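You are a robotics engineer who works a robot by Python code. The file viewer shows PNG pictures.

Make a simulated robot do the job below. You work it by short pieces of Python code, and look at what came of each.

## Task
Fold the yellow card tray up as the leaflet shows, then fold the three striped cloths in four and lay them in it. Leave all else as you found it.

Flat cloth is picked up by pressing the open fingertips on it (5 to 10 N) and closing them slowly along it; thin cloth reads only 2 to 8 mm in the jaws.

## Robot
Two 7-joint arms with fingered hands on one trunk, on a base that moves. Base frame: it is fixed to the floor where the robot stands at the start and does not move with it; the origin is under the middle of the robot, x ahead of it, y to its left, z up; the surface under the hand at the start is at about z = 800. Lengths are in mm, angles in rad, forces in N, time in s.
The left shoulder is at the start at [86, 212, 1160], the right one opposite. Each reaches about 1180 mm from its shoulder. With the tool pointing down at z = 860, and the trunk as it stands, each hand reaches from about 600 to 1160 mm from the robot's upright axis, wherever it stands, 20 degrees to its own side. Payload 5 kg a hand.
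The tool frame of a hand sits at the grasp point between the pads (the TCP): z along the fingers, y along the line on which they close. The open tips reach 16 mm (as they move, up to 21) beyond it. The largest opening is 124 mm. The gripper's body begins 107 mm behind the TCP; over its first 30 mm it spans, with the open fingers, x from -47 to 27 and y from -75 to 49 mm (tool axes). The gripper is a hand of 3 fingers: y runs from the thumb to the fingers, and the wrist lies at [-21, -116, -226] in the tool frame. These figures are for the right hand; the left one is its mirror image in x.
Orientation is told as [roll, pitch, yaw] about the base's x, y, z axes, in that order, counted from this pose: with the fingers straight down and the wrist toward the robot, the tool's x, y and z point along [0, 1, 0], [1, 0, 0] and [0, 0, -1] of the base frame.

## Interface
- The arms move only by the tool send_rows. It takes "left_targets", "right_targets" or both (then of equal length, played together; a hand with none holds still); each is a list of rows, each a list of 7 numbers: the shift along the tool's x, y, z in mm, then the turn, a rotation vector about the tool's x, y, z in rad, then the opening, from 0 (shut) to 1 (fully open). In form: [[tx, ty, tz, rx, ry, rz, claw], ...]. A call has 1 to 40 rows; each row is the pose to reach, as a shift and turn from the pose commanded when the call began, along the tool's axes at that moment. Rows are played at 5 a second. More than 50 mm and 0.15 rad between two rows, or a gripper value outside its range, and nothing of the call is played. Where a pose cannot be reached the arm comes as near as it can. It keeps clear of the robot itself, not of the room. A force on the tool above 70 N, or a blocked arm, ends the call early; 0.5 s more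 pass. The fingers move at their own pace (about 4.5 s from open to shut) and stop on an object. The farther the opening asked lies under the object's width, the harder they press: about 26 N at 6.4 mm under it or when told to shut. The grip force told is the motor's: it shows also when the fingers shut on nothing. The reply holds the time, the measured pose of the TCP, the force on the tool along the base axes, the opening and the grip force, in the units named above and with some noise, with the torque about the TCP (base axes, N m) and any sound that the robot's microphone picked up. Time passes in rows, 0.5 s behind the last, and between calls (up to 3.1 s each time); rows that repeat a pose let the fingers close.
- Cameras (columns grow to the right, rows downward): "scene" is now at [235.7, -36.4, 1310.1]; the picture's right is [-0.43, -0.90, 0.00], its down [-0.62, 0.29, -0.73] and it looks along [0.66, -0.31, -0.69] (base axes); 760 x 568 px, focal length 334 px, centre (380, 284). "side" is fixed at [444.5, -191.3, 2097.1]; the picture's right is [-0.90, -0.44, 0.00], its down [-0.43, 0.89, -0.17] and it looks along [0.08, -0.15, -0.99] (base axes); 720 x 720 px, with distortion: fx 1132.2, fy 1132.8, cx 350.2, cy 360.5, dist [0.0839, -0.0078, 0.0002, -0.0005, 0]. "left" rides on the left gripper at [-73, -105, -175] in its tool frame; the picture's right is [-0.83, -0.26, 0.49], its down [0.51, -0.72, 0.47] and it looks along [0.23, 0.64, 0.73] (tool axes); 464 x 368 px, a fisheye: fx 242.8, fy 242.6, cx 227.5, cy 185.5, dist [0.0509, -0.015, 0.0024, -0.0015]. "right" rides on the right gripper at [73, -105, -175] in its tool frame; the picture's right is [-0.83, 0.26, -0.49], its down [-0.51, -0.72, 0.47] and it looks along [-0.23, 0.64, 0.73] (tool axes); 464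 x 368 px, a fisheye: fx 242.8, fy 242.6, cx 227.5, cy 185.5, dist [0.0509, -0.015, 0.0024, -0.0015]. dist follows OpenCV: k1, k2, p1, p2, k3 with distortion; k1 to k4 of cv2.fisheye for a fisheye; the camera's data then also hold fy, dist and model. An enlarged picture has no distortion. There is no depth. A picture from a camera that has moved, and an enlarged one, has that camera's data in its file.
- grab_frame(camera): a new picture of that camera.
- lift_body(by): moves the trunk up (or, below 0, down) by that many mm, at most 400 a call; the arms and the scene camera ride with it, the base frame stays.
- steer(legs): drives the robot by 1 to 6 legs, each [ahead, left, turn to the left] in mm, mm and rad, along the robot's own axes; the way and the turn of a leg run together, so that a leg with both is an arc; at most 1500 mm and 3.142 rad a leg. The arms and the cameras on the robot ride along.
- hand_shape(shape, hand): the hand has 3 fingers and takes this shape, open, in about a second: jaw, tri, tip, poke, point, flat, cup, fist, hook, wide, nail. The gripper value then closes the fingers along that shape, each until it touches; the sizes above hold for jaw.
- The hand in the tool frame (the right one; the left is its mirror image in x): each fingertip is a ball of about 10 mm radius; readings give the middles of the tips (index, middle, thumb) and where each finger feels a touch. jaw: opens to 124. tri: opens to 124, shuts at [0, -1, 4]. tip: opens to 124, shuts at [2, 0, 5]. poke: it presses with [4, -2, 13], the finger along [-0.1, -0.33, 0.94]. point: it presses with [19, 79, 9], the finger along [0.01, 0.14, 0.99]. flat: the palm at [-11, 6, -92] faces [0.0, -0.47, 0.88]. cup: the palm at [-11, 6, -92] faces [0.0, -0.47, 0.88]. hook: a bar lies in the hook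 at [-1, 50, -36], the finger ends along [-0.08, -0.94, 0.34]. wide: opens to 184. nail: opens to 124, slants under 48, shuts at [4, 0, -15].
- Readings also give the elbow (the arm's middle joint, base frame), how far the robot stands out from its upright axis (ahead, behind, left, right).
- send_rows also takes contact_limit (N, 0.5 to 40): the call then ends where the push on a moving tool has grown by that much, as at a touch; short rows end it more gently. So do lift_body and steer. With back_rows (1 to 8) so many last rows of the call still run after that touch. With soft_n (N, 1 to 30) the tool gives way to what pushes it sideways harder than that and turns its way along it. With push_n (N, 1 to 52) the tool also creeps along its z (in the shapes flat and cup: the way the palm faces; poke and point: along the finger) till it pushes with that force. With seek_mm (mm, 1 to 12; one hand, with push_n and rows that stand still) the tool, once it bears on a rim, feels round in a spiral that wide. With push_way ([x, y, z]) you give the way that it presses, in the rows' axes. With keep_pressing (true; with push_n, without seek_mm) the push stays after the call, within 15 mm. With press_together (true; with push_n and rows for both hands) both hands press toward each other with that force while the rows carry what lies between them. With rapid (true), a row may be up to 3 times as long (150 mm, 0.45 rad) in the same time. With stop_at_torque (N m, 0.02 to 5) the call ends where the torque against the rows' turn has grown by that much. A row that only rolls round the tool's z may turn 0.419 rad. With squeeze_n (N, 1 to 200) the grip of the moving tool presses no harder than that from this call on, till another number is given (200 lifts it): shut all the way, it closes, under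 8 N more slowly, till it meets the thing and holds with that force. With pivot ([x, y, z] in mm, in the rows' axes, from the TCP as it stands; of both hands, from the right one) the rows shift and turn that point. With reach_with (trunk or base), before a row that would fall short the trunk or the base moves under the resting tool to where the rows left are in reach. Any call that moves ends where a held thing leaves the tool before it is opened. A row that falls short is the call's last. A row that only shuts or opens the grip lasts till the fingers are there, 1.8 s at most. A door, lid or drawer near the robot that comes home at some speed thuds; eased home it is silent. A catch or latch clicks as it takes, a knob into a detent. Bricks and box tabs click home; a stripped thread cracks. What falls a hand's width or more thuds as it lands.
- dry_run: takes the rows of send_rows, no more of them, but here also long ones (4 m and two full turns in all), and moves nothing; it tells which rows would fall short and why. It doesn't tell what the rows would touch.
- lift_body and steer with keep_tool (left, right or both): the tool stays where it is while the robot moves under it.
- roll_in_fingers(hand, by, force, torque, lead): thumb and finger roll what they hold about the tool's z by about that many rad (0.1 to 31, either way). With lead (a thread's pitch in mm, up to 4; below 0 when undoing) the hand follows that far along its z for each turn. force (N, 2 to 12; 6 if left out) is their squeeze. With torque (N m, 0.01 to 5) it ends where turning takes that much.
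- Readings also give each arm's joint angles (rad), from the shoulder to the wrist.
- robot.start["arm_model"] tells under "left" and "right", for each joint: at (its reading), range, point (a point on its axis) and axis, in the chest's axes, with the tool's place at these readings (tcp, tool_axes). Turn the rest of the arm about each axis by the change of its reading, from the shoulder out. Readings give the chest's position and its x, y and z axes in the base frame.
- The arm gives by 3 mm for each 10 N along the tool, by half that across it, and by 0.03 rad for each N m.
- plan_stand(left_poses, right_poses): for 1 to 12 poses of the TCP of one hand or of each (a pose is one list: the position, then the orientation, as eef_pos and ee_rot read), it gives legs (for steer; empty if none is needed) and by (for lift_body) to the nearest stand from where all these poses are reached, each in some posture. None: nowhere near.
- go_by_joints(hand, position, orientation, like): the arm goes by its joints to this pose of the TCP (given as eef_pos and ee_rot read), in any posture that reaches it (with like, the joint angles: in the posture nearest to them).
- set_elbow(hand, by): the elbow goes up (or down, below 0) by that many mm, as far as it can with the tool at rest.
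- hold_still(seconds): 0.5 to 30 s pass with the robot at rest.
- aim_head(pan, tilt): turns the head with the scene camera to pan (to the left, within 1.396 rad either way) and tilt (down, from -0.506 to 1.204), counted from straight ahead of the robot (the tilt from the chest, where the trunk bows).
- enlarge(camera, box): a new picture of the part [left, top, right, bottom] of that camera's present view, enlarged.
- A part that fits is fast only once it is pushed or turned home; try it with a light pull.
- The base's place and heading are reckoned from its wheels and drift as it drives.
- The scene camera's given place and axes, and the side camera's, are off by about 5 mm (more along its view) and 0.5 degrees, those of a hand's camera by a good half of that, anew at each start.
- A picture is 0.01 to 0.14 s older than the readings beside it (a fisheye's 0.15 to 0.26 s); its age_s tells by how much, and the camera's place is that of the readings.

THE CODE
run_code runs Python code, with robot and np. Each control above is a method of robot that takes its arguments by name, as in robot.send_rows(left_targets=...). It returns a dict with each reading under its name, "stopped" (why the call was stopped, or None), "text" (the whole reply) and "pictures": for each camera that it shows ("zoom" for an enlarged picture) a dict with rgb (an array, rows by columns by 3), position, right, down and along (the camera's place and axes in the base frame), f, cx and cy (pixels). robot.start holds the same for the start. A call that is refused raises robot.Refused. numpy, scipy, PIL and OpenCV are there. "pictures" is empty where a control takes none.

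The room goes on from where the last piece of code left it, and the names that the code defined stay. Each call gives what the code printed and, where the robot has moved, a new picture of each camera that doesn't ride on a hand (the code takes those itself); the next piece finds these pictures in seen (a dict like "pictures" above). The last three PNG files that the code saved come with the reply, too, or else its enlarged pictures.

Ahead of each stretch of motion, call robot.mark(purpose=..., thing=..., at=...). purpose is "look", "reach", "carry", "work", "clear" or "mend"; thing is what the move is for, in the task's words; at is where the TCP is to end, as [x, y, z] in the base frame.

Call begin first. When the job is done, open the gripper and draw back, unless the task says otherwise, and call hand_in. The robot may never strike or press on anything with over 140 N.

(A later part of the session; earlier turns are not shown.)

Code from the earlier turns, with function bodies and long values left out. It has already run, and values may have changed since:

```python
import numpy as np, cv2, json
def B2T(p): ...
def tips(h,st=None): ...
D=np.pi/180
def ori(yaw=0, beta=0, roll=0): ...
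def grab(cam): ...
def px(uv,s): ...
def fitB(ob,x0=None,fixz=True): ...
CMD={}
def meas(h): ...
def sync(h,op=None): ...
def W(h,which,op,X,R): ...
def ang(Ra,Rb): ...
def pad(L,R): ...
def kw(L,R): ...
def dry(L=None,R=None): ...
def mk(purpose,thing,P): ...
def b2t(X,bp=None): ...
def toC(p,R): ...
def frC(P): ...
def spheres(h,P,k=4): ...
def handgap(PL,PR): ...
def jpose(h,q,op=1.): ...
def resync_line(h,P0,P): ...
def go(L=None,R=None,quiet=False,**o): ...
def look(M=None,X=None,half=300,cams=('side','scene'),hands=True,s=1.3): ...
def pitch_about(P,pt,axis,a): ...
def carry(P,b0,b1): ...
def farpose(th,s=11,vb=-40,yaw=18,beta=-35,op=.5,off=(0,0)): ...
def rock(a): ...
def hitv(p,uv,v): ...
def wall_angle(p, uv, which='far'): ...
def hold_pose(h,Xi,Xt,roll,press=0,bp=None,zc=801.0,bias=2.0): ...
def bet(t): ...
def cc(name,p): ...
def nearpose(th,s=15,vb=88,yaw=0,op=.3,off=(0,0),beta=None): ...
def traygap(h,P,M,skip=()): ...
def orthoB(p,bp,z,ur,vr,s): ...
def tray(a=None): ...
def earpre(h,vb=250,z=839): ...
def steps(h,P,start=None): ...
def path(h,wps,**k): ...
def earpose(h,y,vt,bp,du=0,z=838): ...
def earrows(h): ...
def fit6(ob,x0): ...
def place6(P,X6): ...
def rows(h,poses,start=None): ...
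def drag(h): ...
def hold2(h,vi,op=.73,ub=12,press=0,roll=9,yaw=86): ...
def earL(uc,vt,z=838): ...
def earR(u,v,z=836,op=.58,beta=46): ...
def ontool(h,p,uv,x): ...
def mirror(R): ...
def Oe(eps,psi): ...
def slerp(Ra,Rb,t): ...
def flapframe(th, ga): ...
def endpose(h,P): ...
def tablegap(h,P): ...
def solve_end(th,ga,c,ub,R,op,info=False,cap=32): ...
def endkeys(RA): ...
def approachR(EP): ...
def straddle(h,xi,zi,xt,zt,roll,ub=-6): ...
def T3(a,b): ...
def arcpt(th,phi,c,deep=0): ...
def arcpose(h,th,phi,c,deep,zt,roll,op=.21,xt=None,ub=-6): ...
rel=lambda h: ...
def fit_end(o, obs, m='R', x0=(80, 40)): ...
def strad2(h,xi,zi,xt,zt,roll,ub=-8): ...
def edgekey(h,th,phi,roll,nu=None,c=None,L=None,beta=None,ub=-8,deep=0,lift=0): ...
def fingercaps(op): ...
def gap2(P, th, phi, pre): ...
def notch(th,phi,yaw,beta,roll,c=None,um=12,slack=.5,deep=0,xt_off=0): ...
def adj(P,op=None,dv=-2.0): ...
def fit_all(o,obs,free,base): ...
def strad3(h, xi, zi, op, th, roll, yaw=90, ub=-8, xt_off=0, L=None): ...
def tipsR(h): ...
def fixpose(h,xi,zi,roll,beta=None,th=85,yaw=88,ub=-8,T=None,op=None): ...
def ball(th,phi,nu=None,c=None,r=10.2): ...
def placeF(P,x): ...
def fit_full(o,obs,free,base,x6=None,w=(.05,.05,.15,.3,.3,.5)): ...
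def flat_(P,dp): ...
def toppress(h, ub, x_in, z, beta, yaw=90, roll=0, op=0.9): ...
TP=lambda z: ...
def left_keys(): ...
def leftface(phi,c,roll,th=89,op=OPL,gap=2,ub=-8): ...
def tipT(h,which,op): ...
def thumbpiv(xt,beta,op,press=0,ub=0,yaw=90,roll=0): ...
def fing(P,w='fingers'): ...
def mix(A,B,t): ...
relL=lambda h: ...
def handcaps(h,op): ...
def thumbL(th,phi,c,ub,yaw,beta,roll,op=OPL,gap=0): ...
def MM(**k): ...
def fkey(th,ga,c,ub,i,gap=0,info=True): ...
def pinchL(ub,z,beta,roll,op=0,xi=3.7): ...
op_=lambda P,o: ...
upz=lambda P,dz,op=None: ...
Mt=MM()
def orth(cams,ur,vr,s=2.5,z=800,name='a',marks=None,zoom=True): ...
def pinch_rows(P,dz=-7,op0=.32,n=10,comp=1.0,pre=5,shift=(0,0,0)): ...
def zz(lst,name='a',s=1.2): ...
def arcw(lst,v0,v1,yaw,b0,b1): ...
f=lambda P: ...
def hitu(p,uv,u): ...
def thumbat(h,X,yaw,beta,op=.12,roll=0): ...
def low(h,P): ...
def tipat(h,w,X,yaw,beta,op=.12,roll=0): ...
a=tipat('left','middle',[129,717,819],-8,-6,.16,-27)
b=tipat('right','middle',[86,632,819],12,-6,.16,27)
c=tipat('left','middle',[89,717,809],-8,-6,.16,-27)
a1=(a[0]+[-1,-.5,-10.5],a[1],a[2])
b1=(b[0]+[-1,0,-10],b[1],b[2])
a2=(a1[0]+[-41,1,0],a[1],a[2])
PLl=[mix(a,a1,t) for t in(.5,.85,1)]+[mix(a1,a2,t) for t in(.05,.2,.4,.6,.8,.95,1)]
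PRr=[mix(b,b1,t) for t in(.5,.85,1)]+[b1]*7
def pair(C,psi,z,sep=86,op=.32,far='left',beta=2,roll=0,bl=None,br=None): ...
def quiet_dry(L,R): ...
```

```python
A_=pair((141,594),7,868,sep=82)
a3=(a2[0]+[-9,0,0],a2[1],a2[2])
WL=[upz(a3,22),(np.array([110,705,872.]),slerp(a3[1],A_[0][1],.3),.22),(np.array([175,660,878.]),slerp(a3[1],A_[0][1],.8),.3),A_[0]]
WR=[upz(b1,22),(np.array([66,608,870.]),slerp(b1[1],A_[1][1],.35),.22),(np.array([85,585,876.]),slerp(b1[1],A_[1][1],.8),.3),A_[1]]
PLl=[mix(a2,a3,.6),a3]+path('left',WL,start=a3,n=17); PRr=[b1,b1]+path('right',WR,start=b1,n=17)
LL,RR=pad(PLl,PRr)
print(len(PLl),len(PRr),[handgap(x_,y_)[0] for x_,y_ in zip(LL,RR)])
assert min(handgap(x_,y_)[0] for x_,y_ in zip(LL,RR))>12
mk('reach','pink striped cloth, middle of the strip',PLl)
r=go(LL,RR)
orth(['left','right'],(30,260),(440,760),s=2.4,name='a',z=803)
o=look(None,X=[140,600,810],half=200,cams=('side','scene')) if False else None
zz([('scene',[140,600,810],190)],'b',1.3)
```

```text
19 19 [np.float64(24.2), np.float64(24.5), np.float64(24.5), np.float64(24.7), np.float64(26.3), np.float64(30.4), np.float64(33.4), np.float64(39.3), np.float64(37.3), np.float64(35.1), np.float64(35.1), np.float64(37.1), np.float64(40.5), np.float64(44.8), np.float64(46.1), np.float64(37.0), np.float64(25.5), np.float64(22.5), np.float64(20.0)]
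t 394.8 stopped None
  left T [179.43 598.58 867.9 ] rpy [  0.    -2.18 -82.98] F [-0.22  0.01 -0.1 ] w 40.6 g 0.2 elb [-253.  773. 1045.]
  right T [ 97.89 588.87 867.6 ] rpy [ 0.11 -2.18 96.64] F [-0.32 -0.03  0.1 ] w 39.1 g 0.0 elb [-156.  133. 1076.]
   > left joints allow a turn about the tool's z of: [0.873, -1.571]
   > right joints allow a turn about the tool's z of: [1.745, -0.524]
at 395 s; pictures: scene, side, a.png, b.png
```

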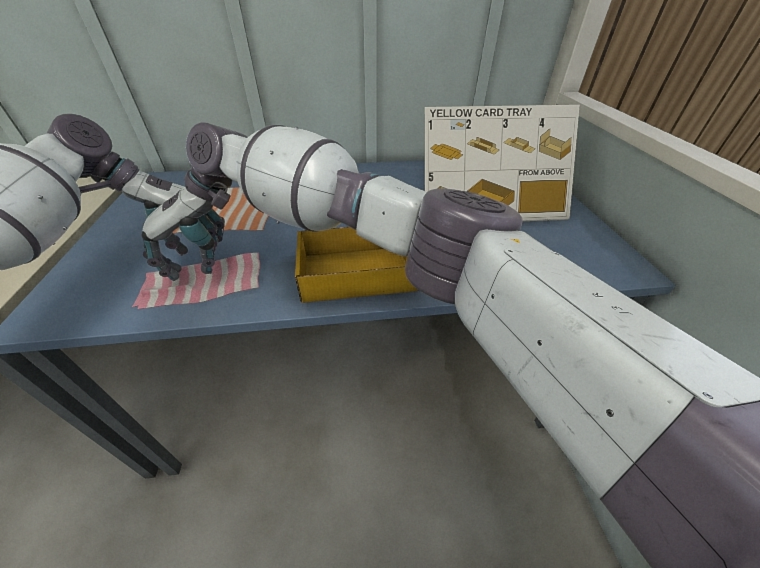

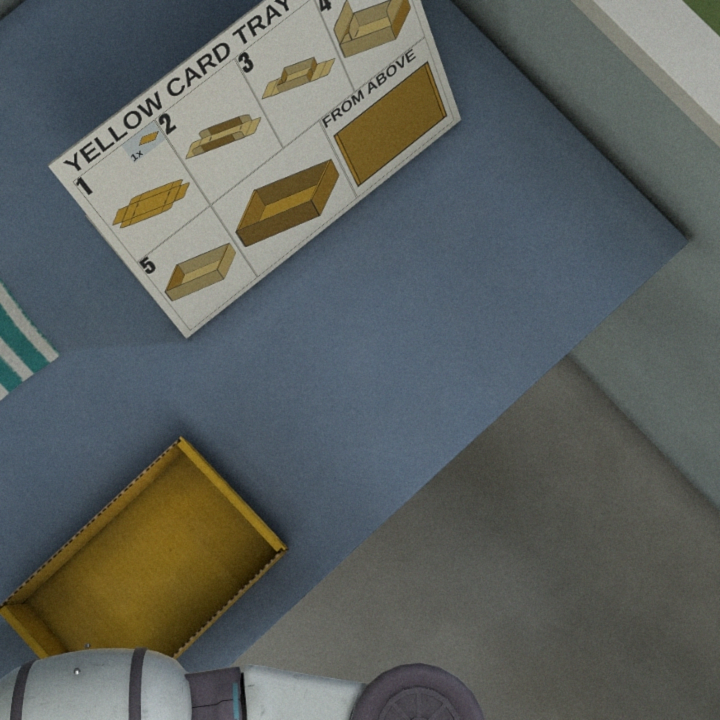

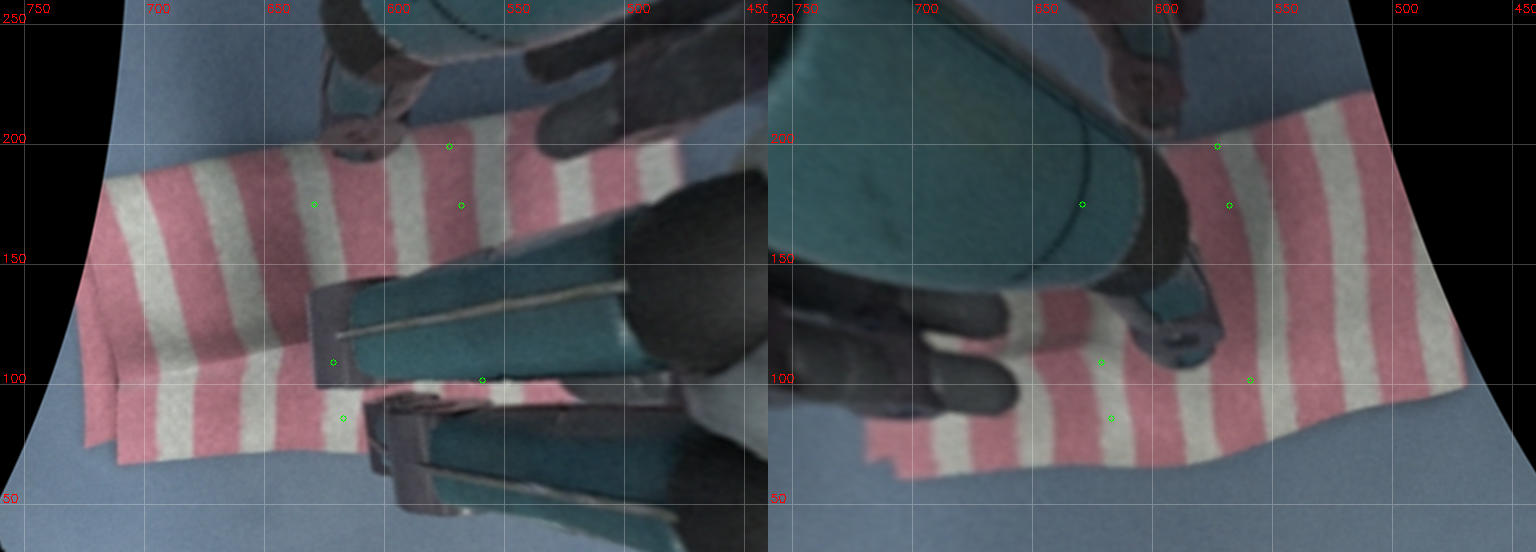

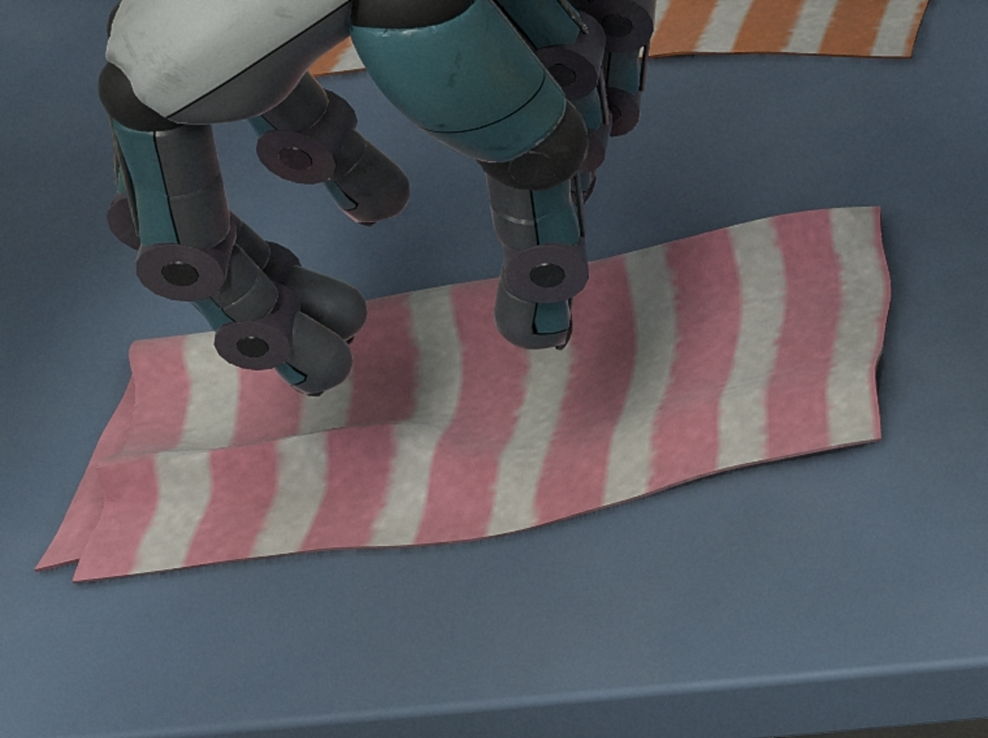

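```python
gL=(np.array([181,599.5,825.]),ori(-83.5,2,-3.5),.32); gR=(np.array([107,591,825.]),ori(96.5,2,-1.5),.32)
print(handgap(gL,gR),low('left',gL),low('right',gR), gL[1][:,2],gR[1][:,2])
PLl=path('left',[gL],n=4); PRr=path('right',[gR],n=4)
mk('reach','pink striped cloth, middle of the strip',PLl)
r=go(PLl,PRr,quiet=True)
PLl=pinch_rows(CMD['left'],dz=-6,n=10,comp=0,pre=4); PRr=pinch_rows(CMD['right'],dz=-6,n=10,comp=0,pre=4)
r=go(PLl,PRr,push_n=7)
print(B2T(tips('left')),B2T(tips('right')))
zz([('scene',[140,600,810],150)],'b',1.3)
zz([('left',[150,600,810],110),('right',[120,595,810],110)],'a',1.5)
```

```text
(np.float64(21.9), 'palm', 'palm') [821.4, 820.0, 820.0] [820.7, 821.3, 820.0] [-0.06 -0.04 -1.  ] [ 0.02  0.04 -1.  ]
t 402.3 stopped None
  left T [180.19 597.82 813.5 ] rpy [ -3.5   -2.29 -83.55] F [-0.34 24.21  8.9 ] w 5.2 g 26.0 elb [-240.  747. 1027.]
  right T [107.93 592.62 813.9 ] rpy [-1.78 -2.23 96.41] F [ 1.68 -0.37  7.5 ] w 7.8 g 26.3 elb [-161.  144. 1060.]
   > left_mean force: [-0.46, -0.08, 6.54]
   > right_mean force: [-0.22, -0.02, 6.7]
   > left joints allow a turn about the tool's z of: [0.524, -1.571]
   > right joints allow a turn about the tool's z of: [1.571, -0.349]
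[[171.8  584.46 810.28]
 [197.   593.4  811.66]
 [179.74 600.88 813.28]] [[ 97.34 603.87 809.99]
 [121.65 606.41 812.24]
 [107.5  586.09 812.21]]
at 403 s; pictures: scene, side, b.png, a.png
```

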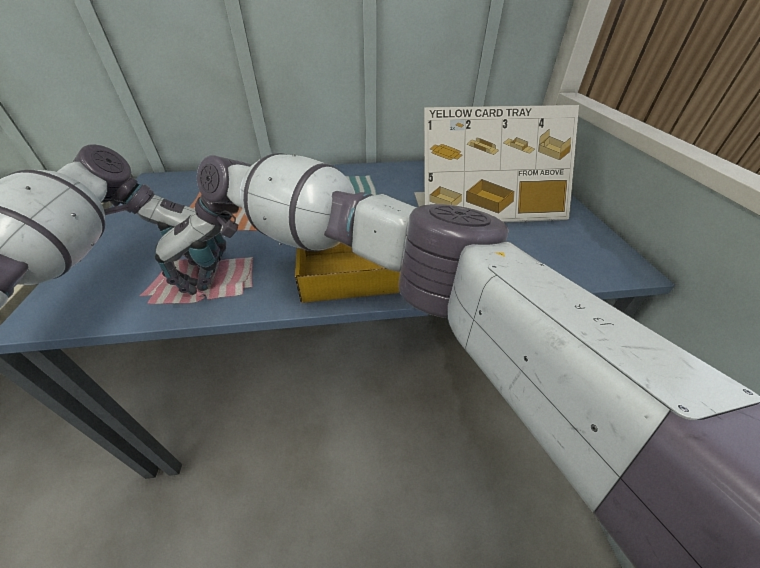

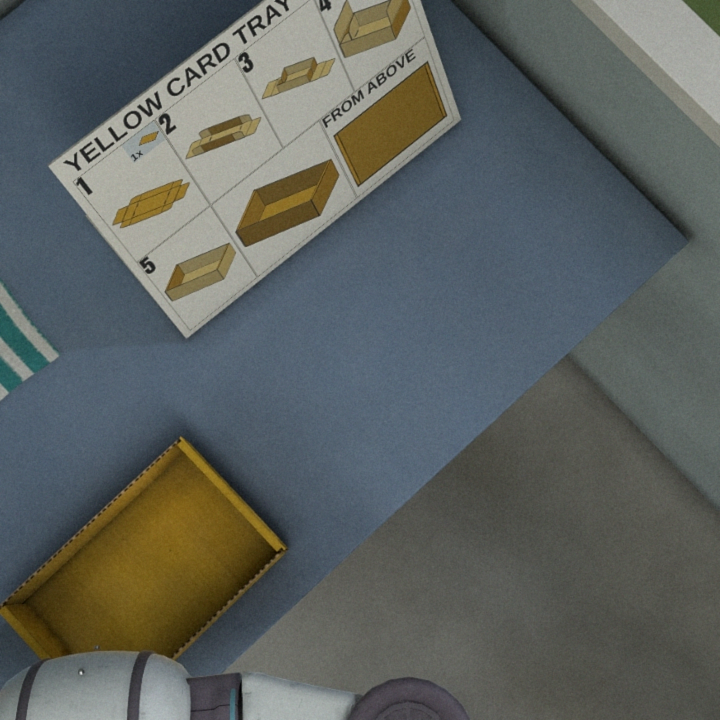

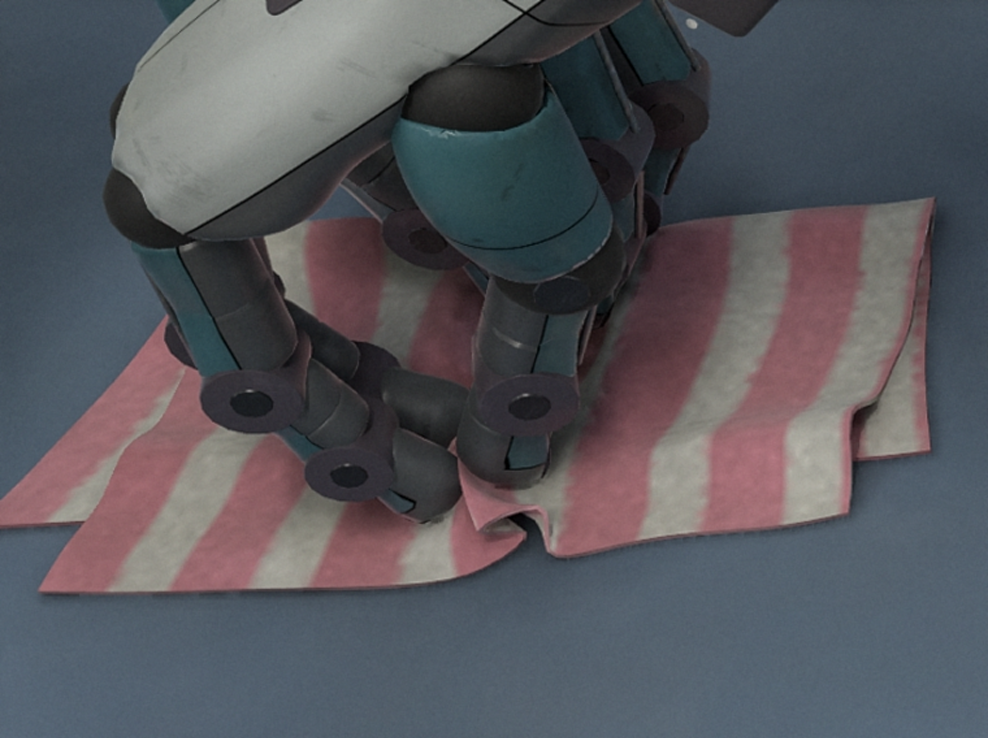

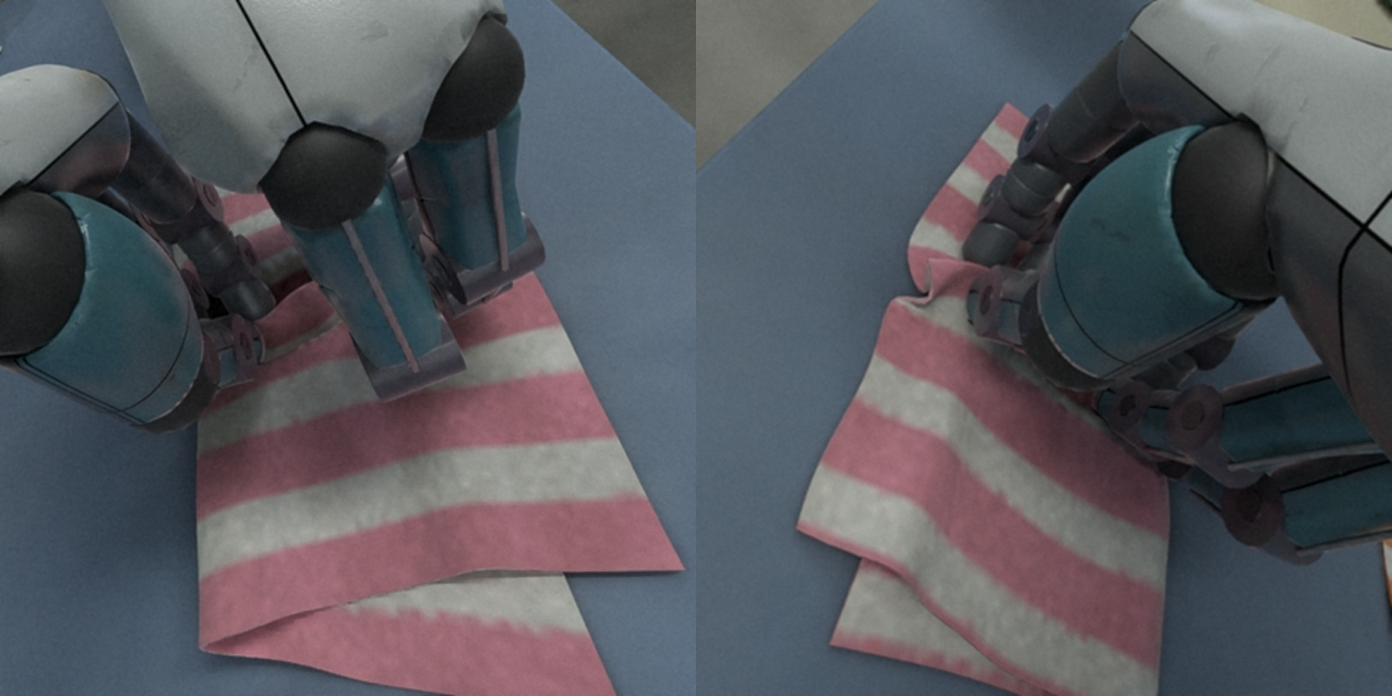

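```python
orth(['scene'],(30,260),(440,760),s=2.4,name='b',z=802)
orth(['left','right'],(30,260),(440,760),s=2.4,name='a',z=802)
zz([('scene',[85,590,808],50),('right',[90,590,808],50)],'c',1.2)
```

```text
at 403 s; pictures: b.png, a.png, c.png
```

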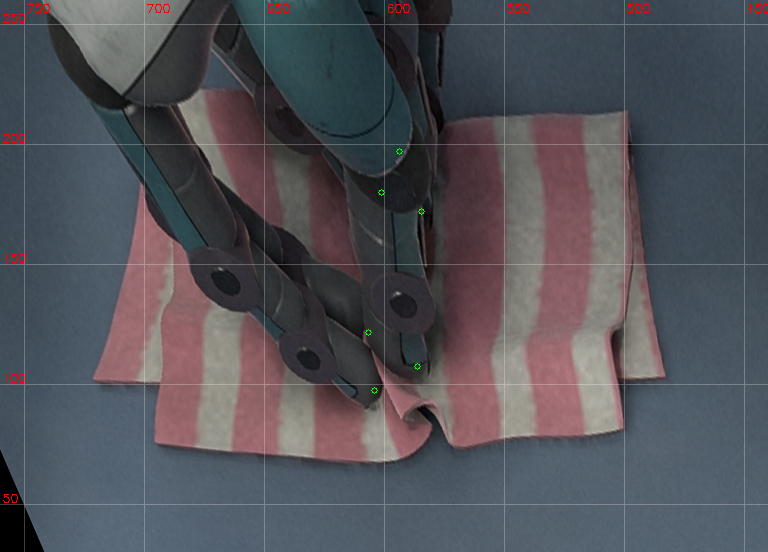

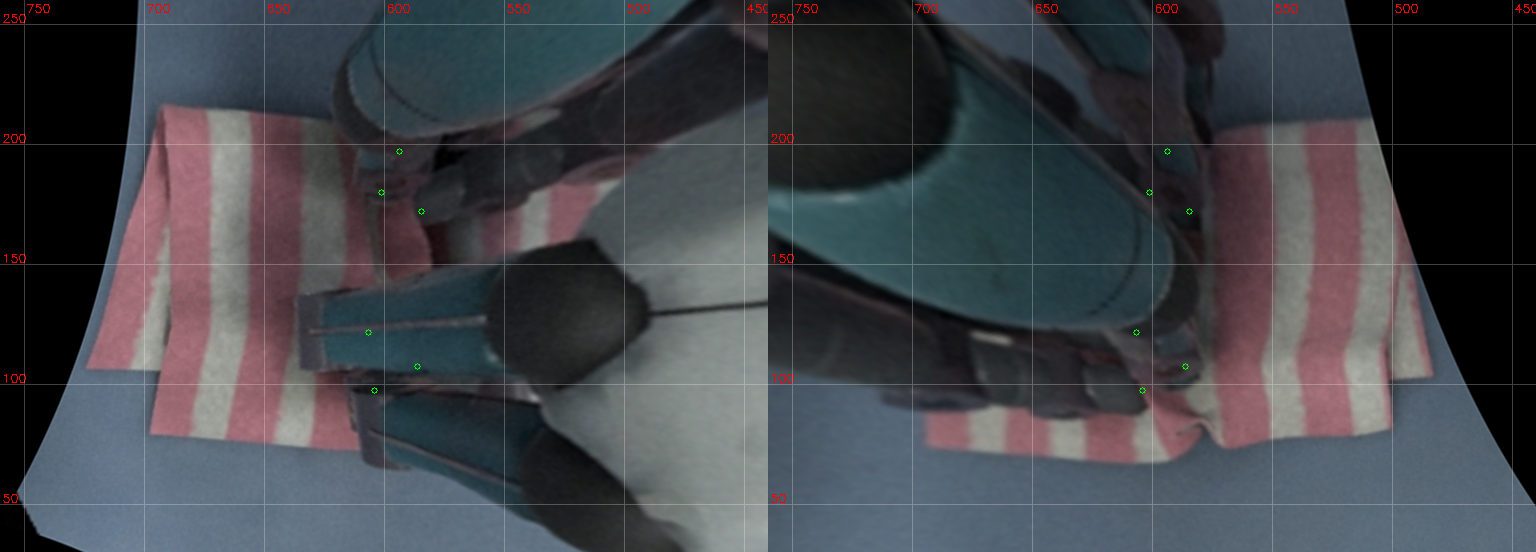

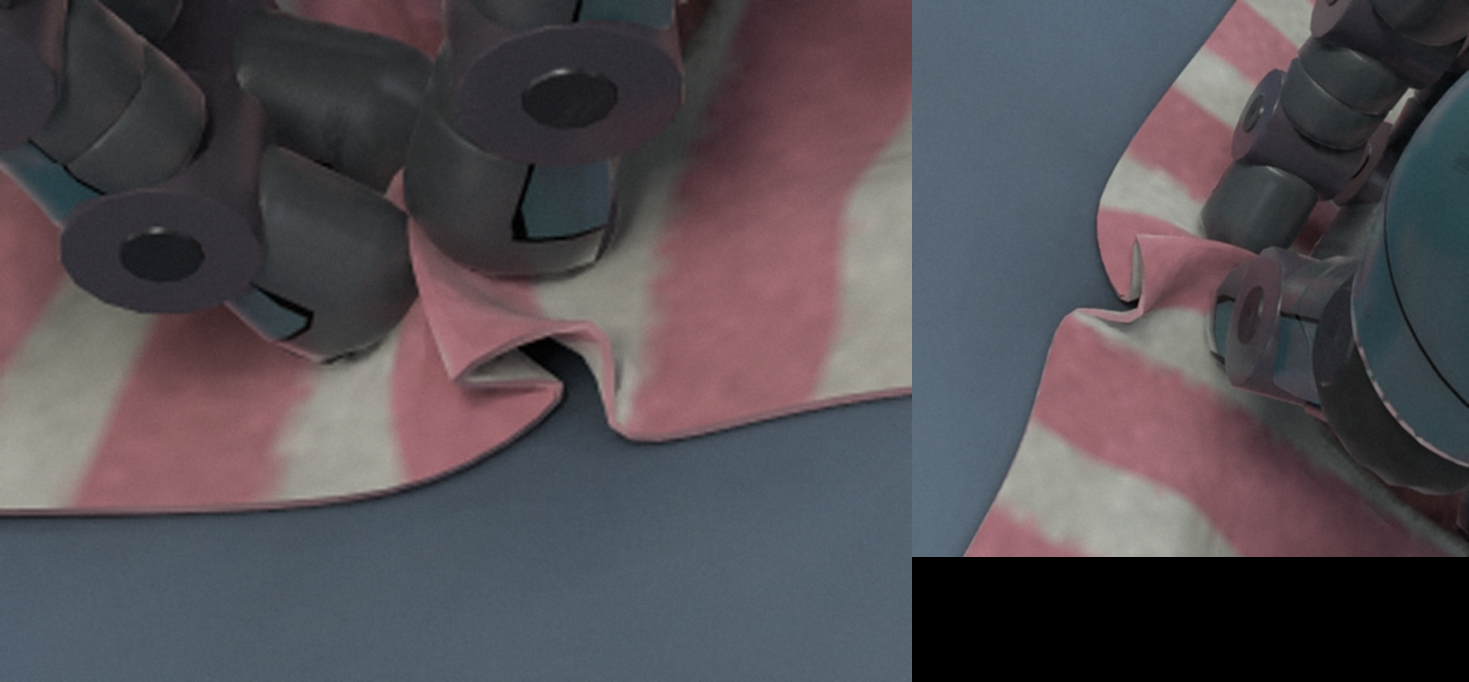

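```python
CMD['left']=op_(CMD['left'],0); CMD['right']=op_(CMD['right'],0)
PLl=path('left',[upz(CMD['left'],58)],n=6); PRr=path('right',[upz(CMD['right'],58)],n=6)
mk('work','pink striped cloth, second fold',PLl)
r=go(PLl,PRr)
zz([('scene',[120,595,830],130)],'b',1.3)
zz([('left',[140,620,820],110),('right',[110,580,820],110)],'a',1.5)
```

```text
t 404.5 stopped None
  left T [180.81 599.17 867.2 ] rpy [ -3.61  -2.12 -83.55] F [-0.32 -0.03 -0.3 ] w 0.0 g 26.3 elb [-238.  753. 1048.]
  right T [108.38 592.59 866.9 ] rpy [-1.6  -2.01 96.41] F [-0.24 -0.21 -0.5 ] w 6.7 g 26.1 elb [-152.  137. 1100.]
   > left joints allow a turn about the tool's z of: [0.524, -1.571]
   > right joints allow a turn about the tool's z of: [1.571, -0.349]
at 406 s; pictures: scene, side, b.png, a.png
```

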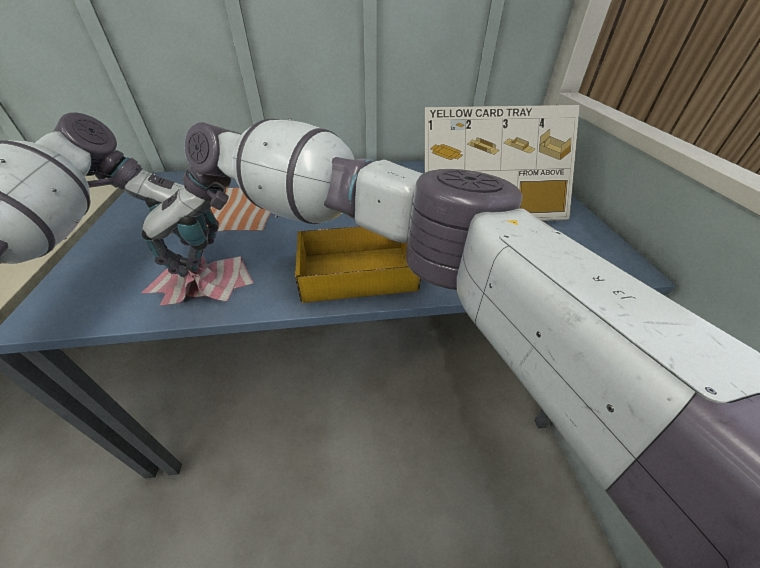

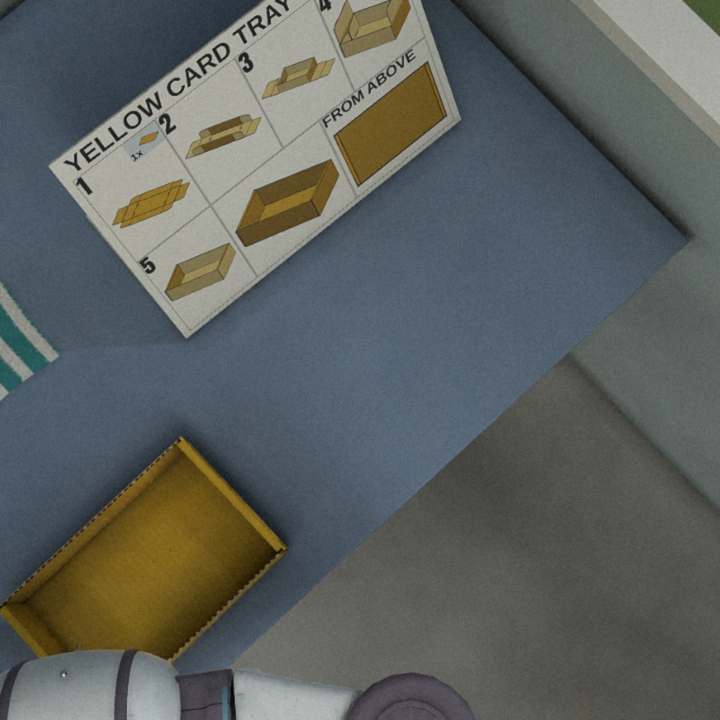

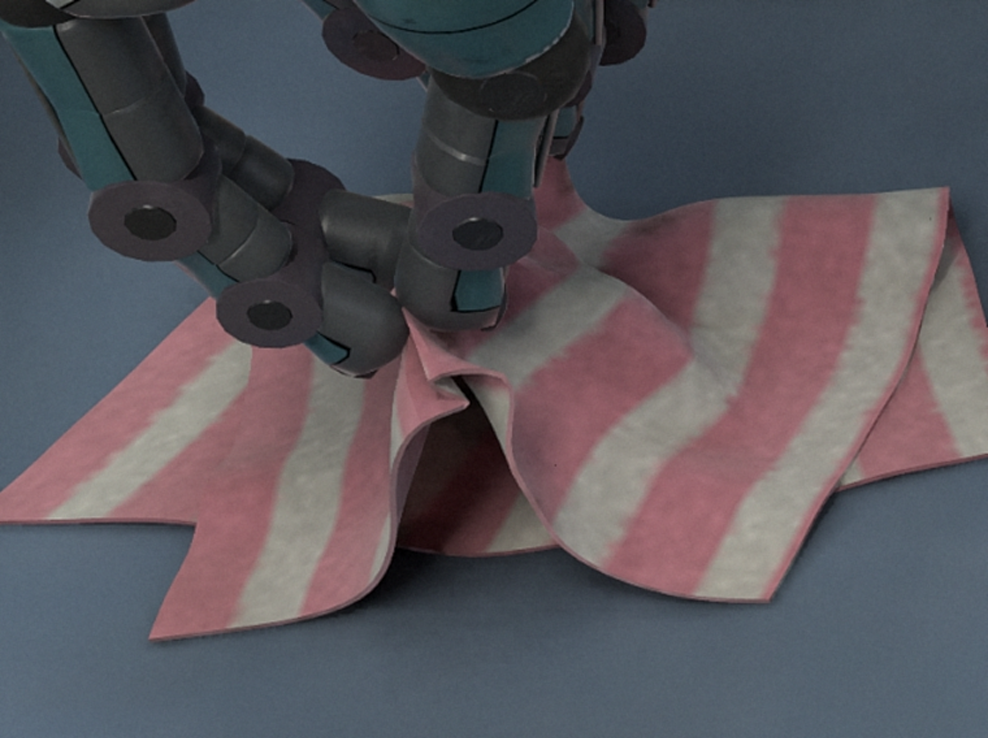

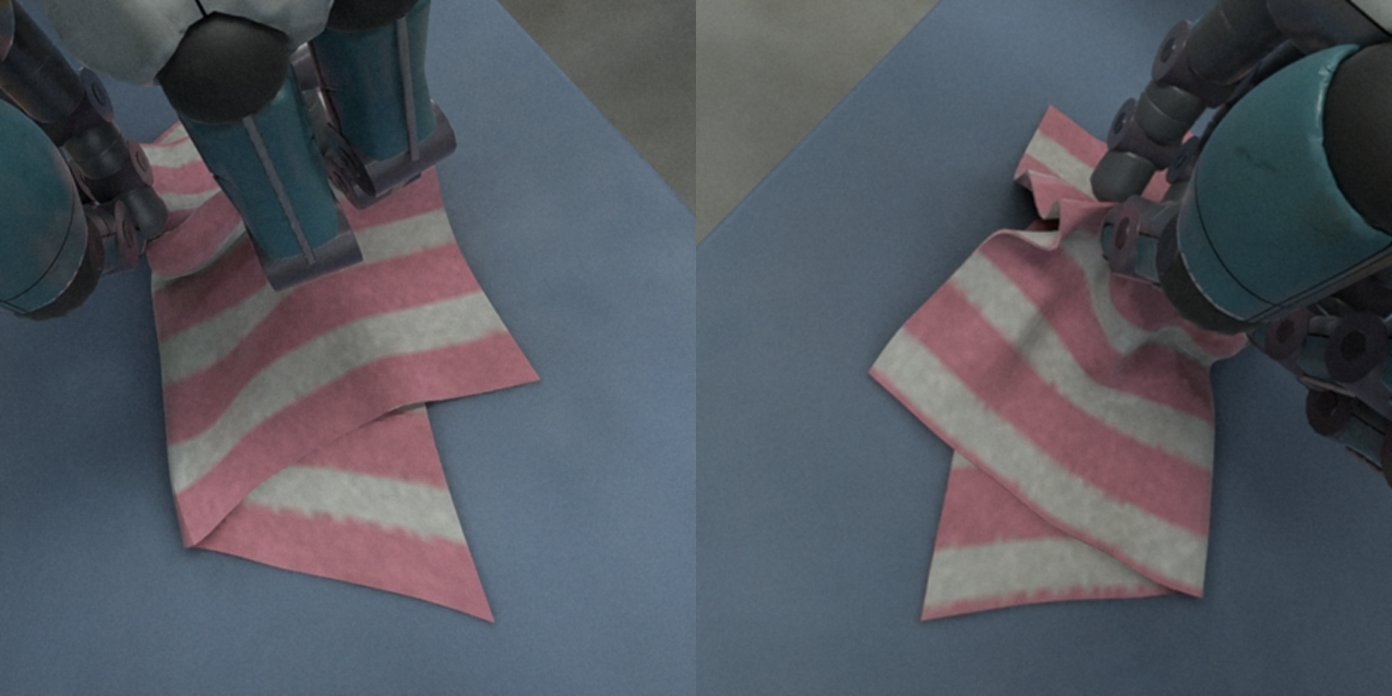

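```python
pr,Rr,_=CMD['right']; pl,Rl,_=CMD['left']
d=(pr+[6,0,-43],Rr,0)
PRr=path('right',[d],n=5)+[op_(d,.1),op_(d,.2),upz(d,4,.28)]
hR=(np.array([95,505,880.]),ori(25,0,0),.26); hL=(np.array([90,690,880.]),ori(-25,0,0),.26)
PRr+=path('right',[upz(d,42,.3),(np.array([100,545,885.]),ori(60,0,0),.27),hR],start=PRr[-1],n=13)
PLl=path('left',[(pl+[4,35,12],ori(-78,2,0),.15),(np.array([165,700,884.]),ori(-55,0,0),.26),(np.array([120,705,884.]),ori(-35,0,0),.26),hL],n=len(PRr))
LL,RR=pad(PLl,PRr); g=[handgap(x_,y_)[0] for x_,y_ in zip(LL,RR)]; print(len(LL),min(g)); assert min(g)>10
mk('mend','pink striped cloth: let go and go to its corners',PRr)
r=go(LL,RR)
sync('left',.26); sync('right',.26)
orth(['left','right'],(20,260),(440,760),s=2.4,name='a',z=802)
zz([('scene',[130,595,810],170)],'b',1.3)
```

```text
23 15.6
t 411.3 stopped None
  left T [ 90.69 691.27 875.7 ] rpy [  0.29   0.   -24.88] F [-0.26  0.11  0.1 ] w 32.5 g 0.1 elb [-418.  914. 1063.]
  right T [ 94.85 505.36 875.3 ] rpy [ 0.    0.17 24.85] F [-0.47 -0.42 -0.3 ] w 33.1 g 0.1 elb [-148.   33. 1207.]
   > left joints allow a turn about the tool's z of: [2.793, -2.967]
   > right joints allow a turn about the tool's z of: [2.094, -2.094]
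at 411 s; pictures: scene, side, a.png, b.png
```

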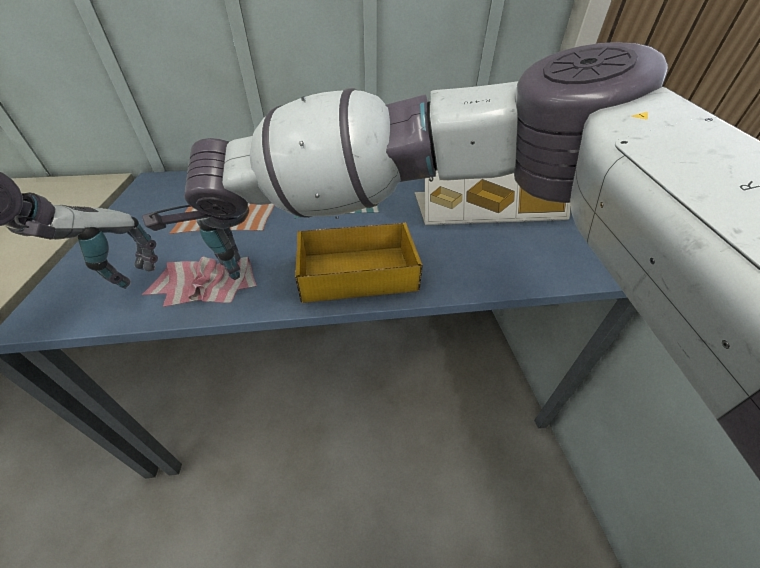

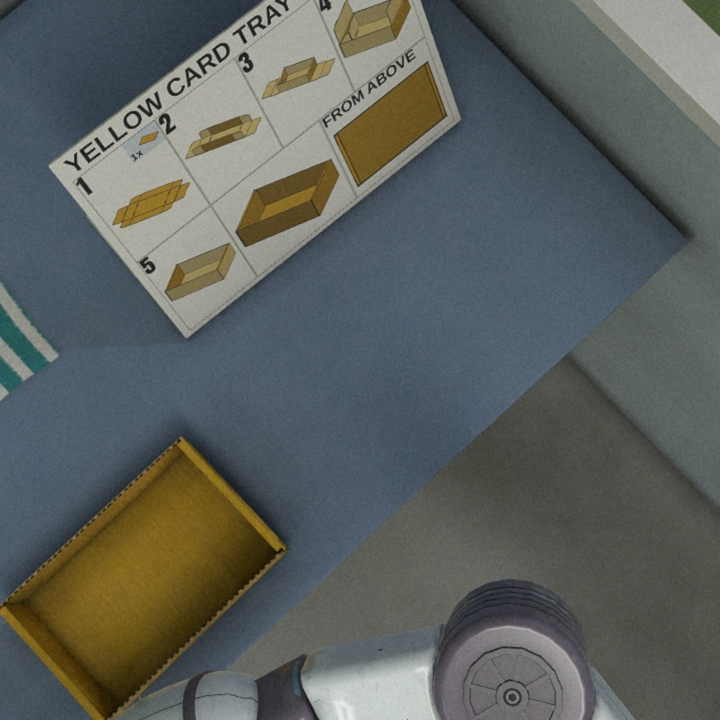

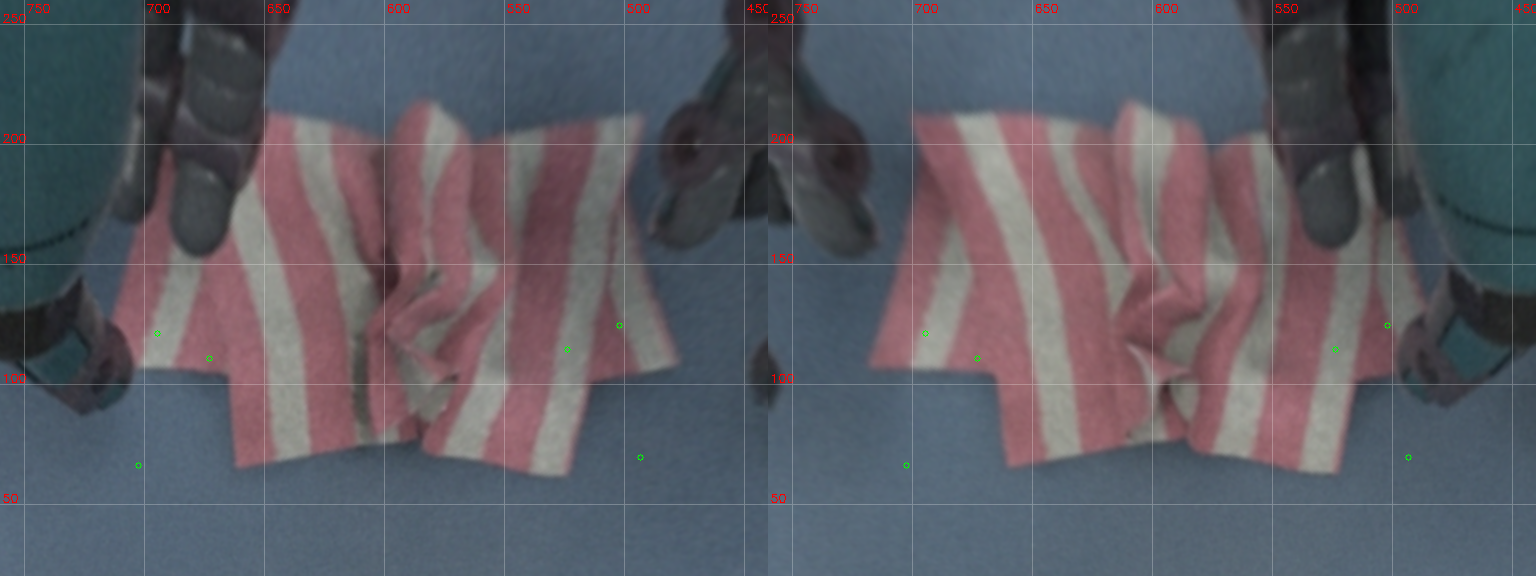

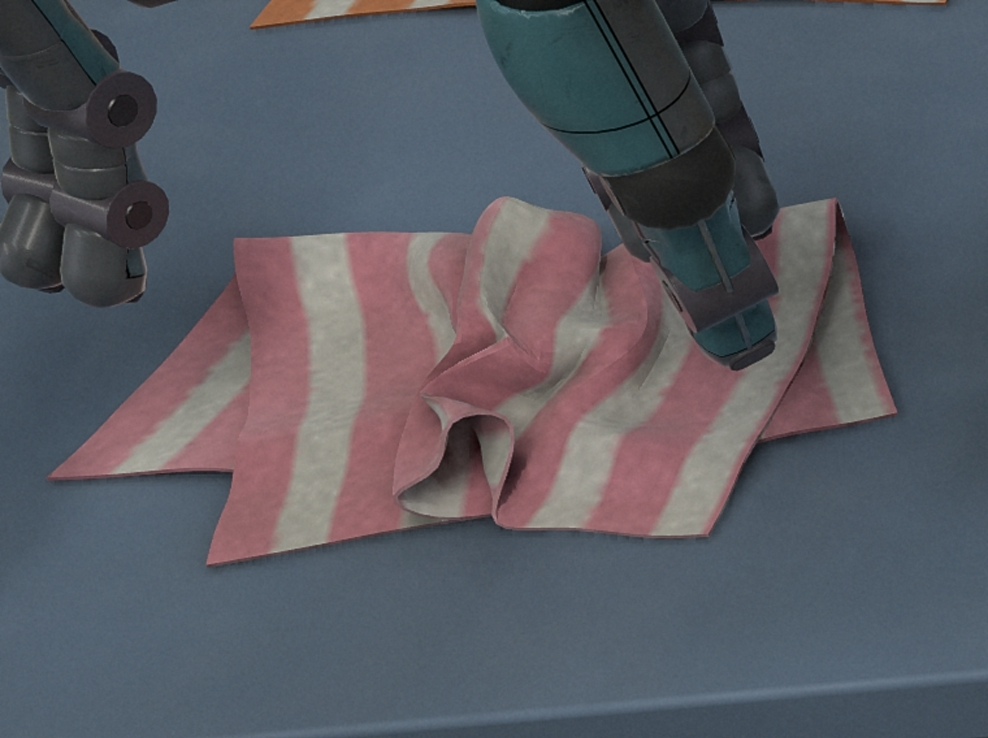

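```python
gL=(np.array([90,645,825.]),ori(-28,2,0),.22); gR=(np.array([87,539,825.]),ori(28,2,0),.22)
print(handgap(gL,gR),[(P[0]+P[1]@tipT(h,w,.22)).round() for h,P in(('left',gL),('right',gR)) for w in('index','middle','thumb')])
assert handgap(gL,gR)[0]>8
PLl=path('left',[upz(gL,20),gL],n=6); PRr=path('right',[upz(gR,20),gR],n=6)
mk('mend','pink striped cloth: take its corners to fold it anew',PLl)
r=go(PLl,PRr,quiet=True)
PLl=pinch_rows(CMD['left'],dz=-7,op0=.22,n=7,comp=0,pre=4); PRr=pinch_rows(CMD['right'],dz=-7,op0=.22,n=7,comp=0,pre=4)
r=go(PLl,PRr,push_n=7)
CMD['left']=op_(CMD['left'],0); CMD['right']=op_(CMD['right'],0)
pl,Rl,_=CMD['left']; pr,Rr,_=CMD['right']
PLl=path('left',[(pl+[2,4,22],Rl,0),(pl+[12,22,58],ori(-22,0,0),0)],n=6); PRr=path('right',[(pr+[2,-4,22],Rr,0),(pr+[15,-18,58],ori(22,0,0),0)],n=6)
mk('mend','pink striped cloth: lift it to fold it anew',PLl)
r=go(PLl,PRr)
zz([('scene',[120,595,830],170)],'b',1.3)
zz([('right',PLl[-1][0],80),('left',PRr[-1][0],80)],'a',1.4)
```

```text
(np.float64(23.8), 'index0', 'index0') [array([107., 626., 821.]), array([118., 648., 821.]), array([ 69., 656., 820.]), array([104., 558., 821.]), array([115., 536., 821.]), array([ 66., 528., 820.])]
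t 417.3 stopped None
  left T [ 89.17 643.65 812.8 ] rpy [  0.    -2.18 -28.38] F [-1.25 -1.4   7.4 ] w 4.9 g 26.1 elb [-413.  904. 1032.]
  right T [ 86.53 539.11 813.4 ] rpy [ 0.17 -2.01 28.12] F [-0.68  0.58  7.  ] w 4.6 g 25.9 elb [-145.   60. 1163.]
   > left_mean force: [-0.4, -0.13, 6.46]
   > right_mean force: [-0.34, 0.05, 6.65]
   > left joints allow a turn about the tool's z of: [2.967, -1.571]
   > right joints allow a turn about the tool's z of: [0.873, -1.92]
t 419.0 stopped None
  left T [102.32 667.1  866.3 ] rpy [  0.23   0.4  -21.67] F [-0.55 -0.24 -0.1 ] w 4.6 g 26.4 elb [-401.  903. 1050.]
  right T [102.09 520.75 866.6 ] rpy [-0.29 -0.11 22.04] F [-0.46 -0.2  -0.4 ] w 4.1 g 25.9 elb [-146.   54. 1197.]
   > left joints allow a turn about the tool's z of: [2.967, -2.967]
   > right joints allow a turn about the tool's z of: [1.92, -1.92]
at 420 s; pictures: scene, side, b.png, a.png
```

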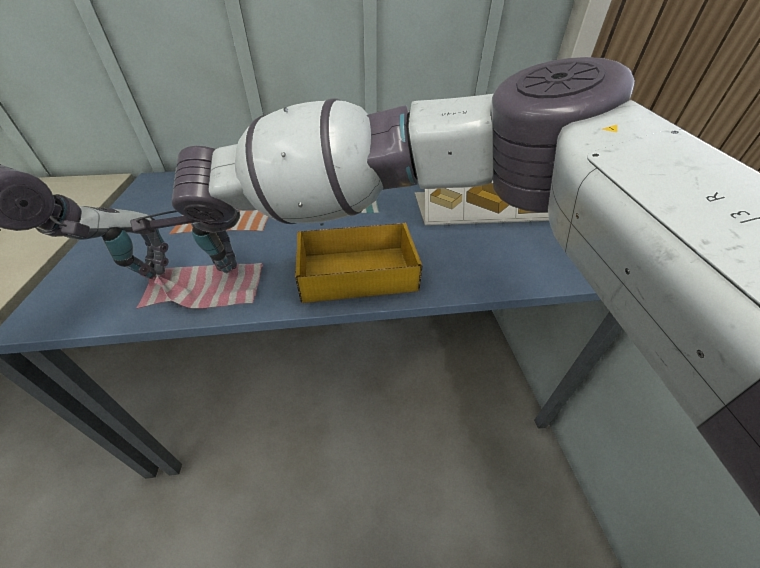

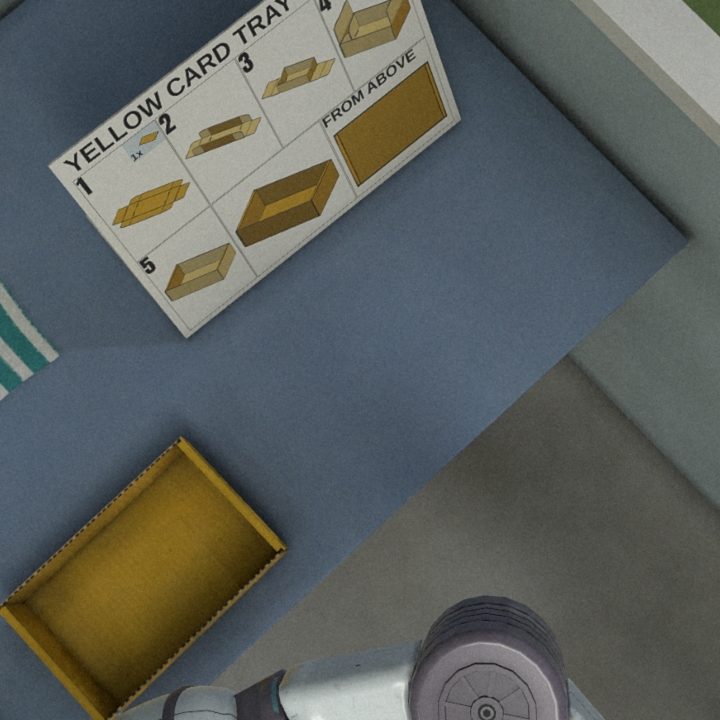

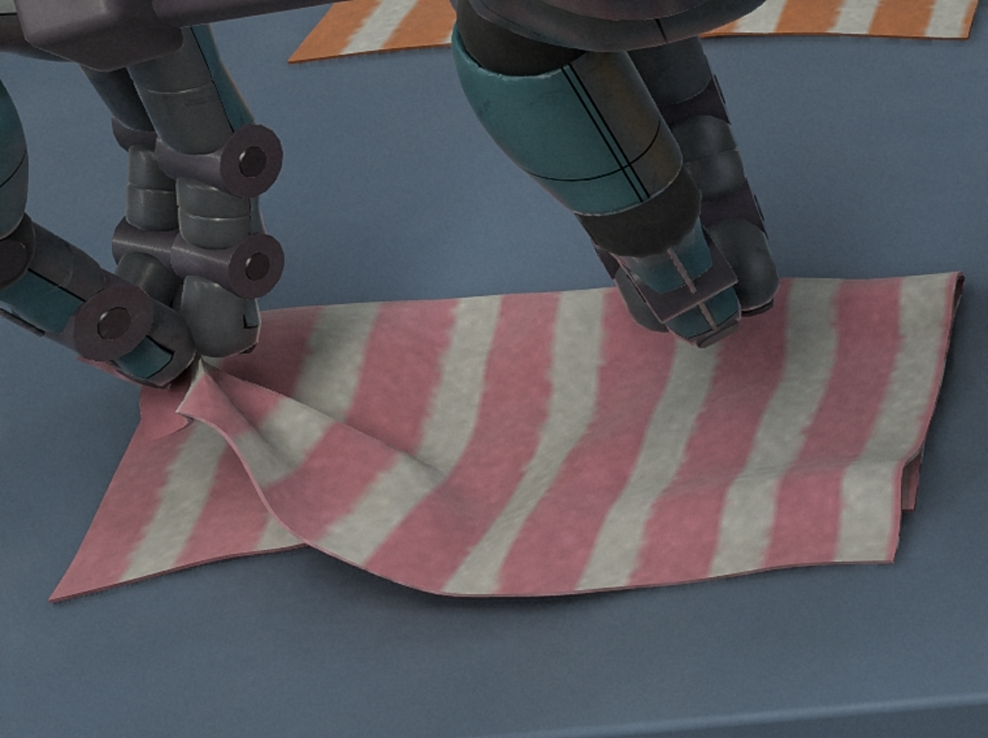

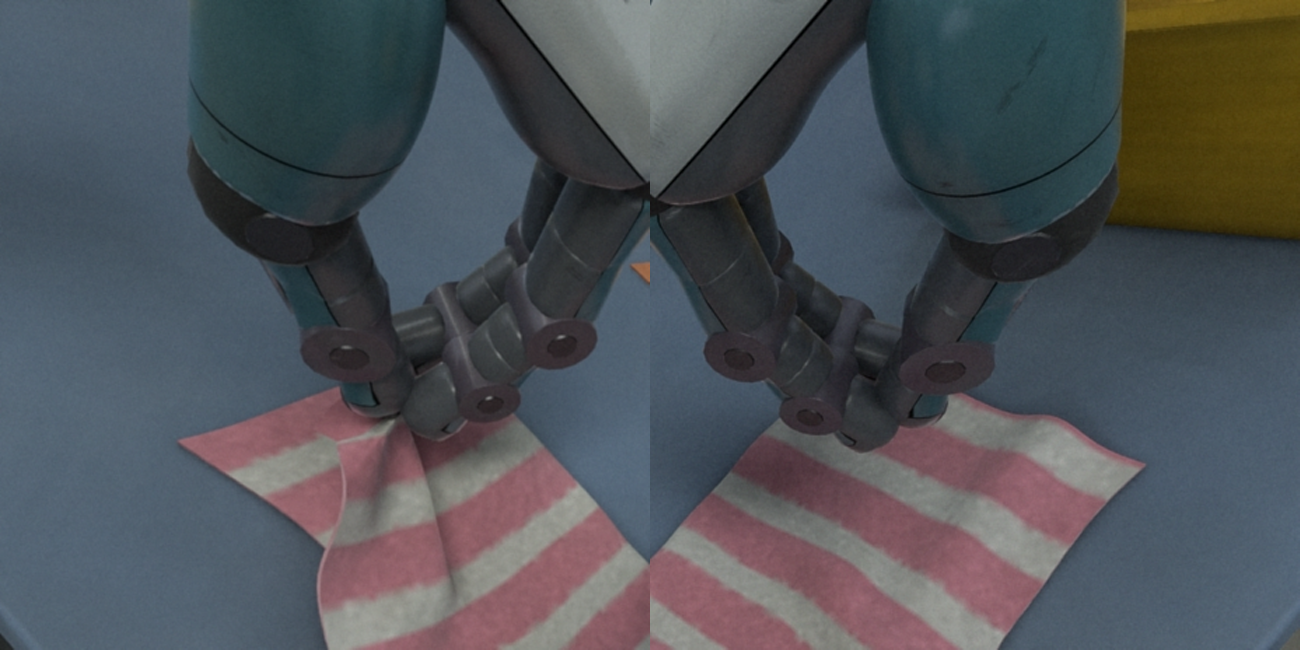

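```python
sync('left',0); sync('right',0)
orth(['left','right'],(20,260),(440,760),s=2.4,name='a',z=802)
orth(['scene'],(20,260),(440,760),s=2.4,name='b',z=802)
zz([('scene',CMD['left'][0]-[0,0,20],60),('left',CMD['left'][0]-[0,0,20],70)],'c',1.1)
```

```text
at 420 s; pictures: a.png, b.png, c.png
```

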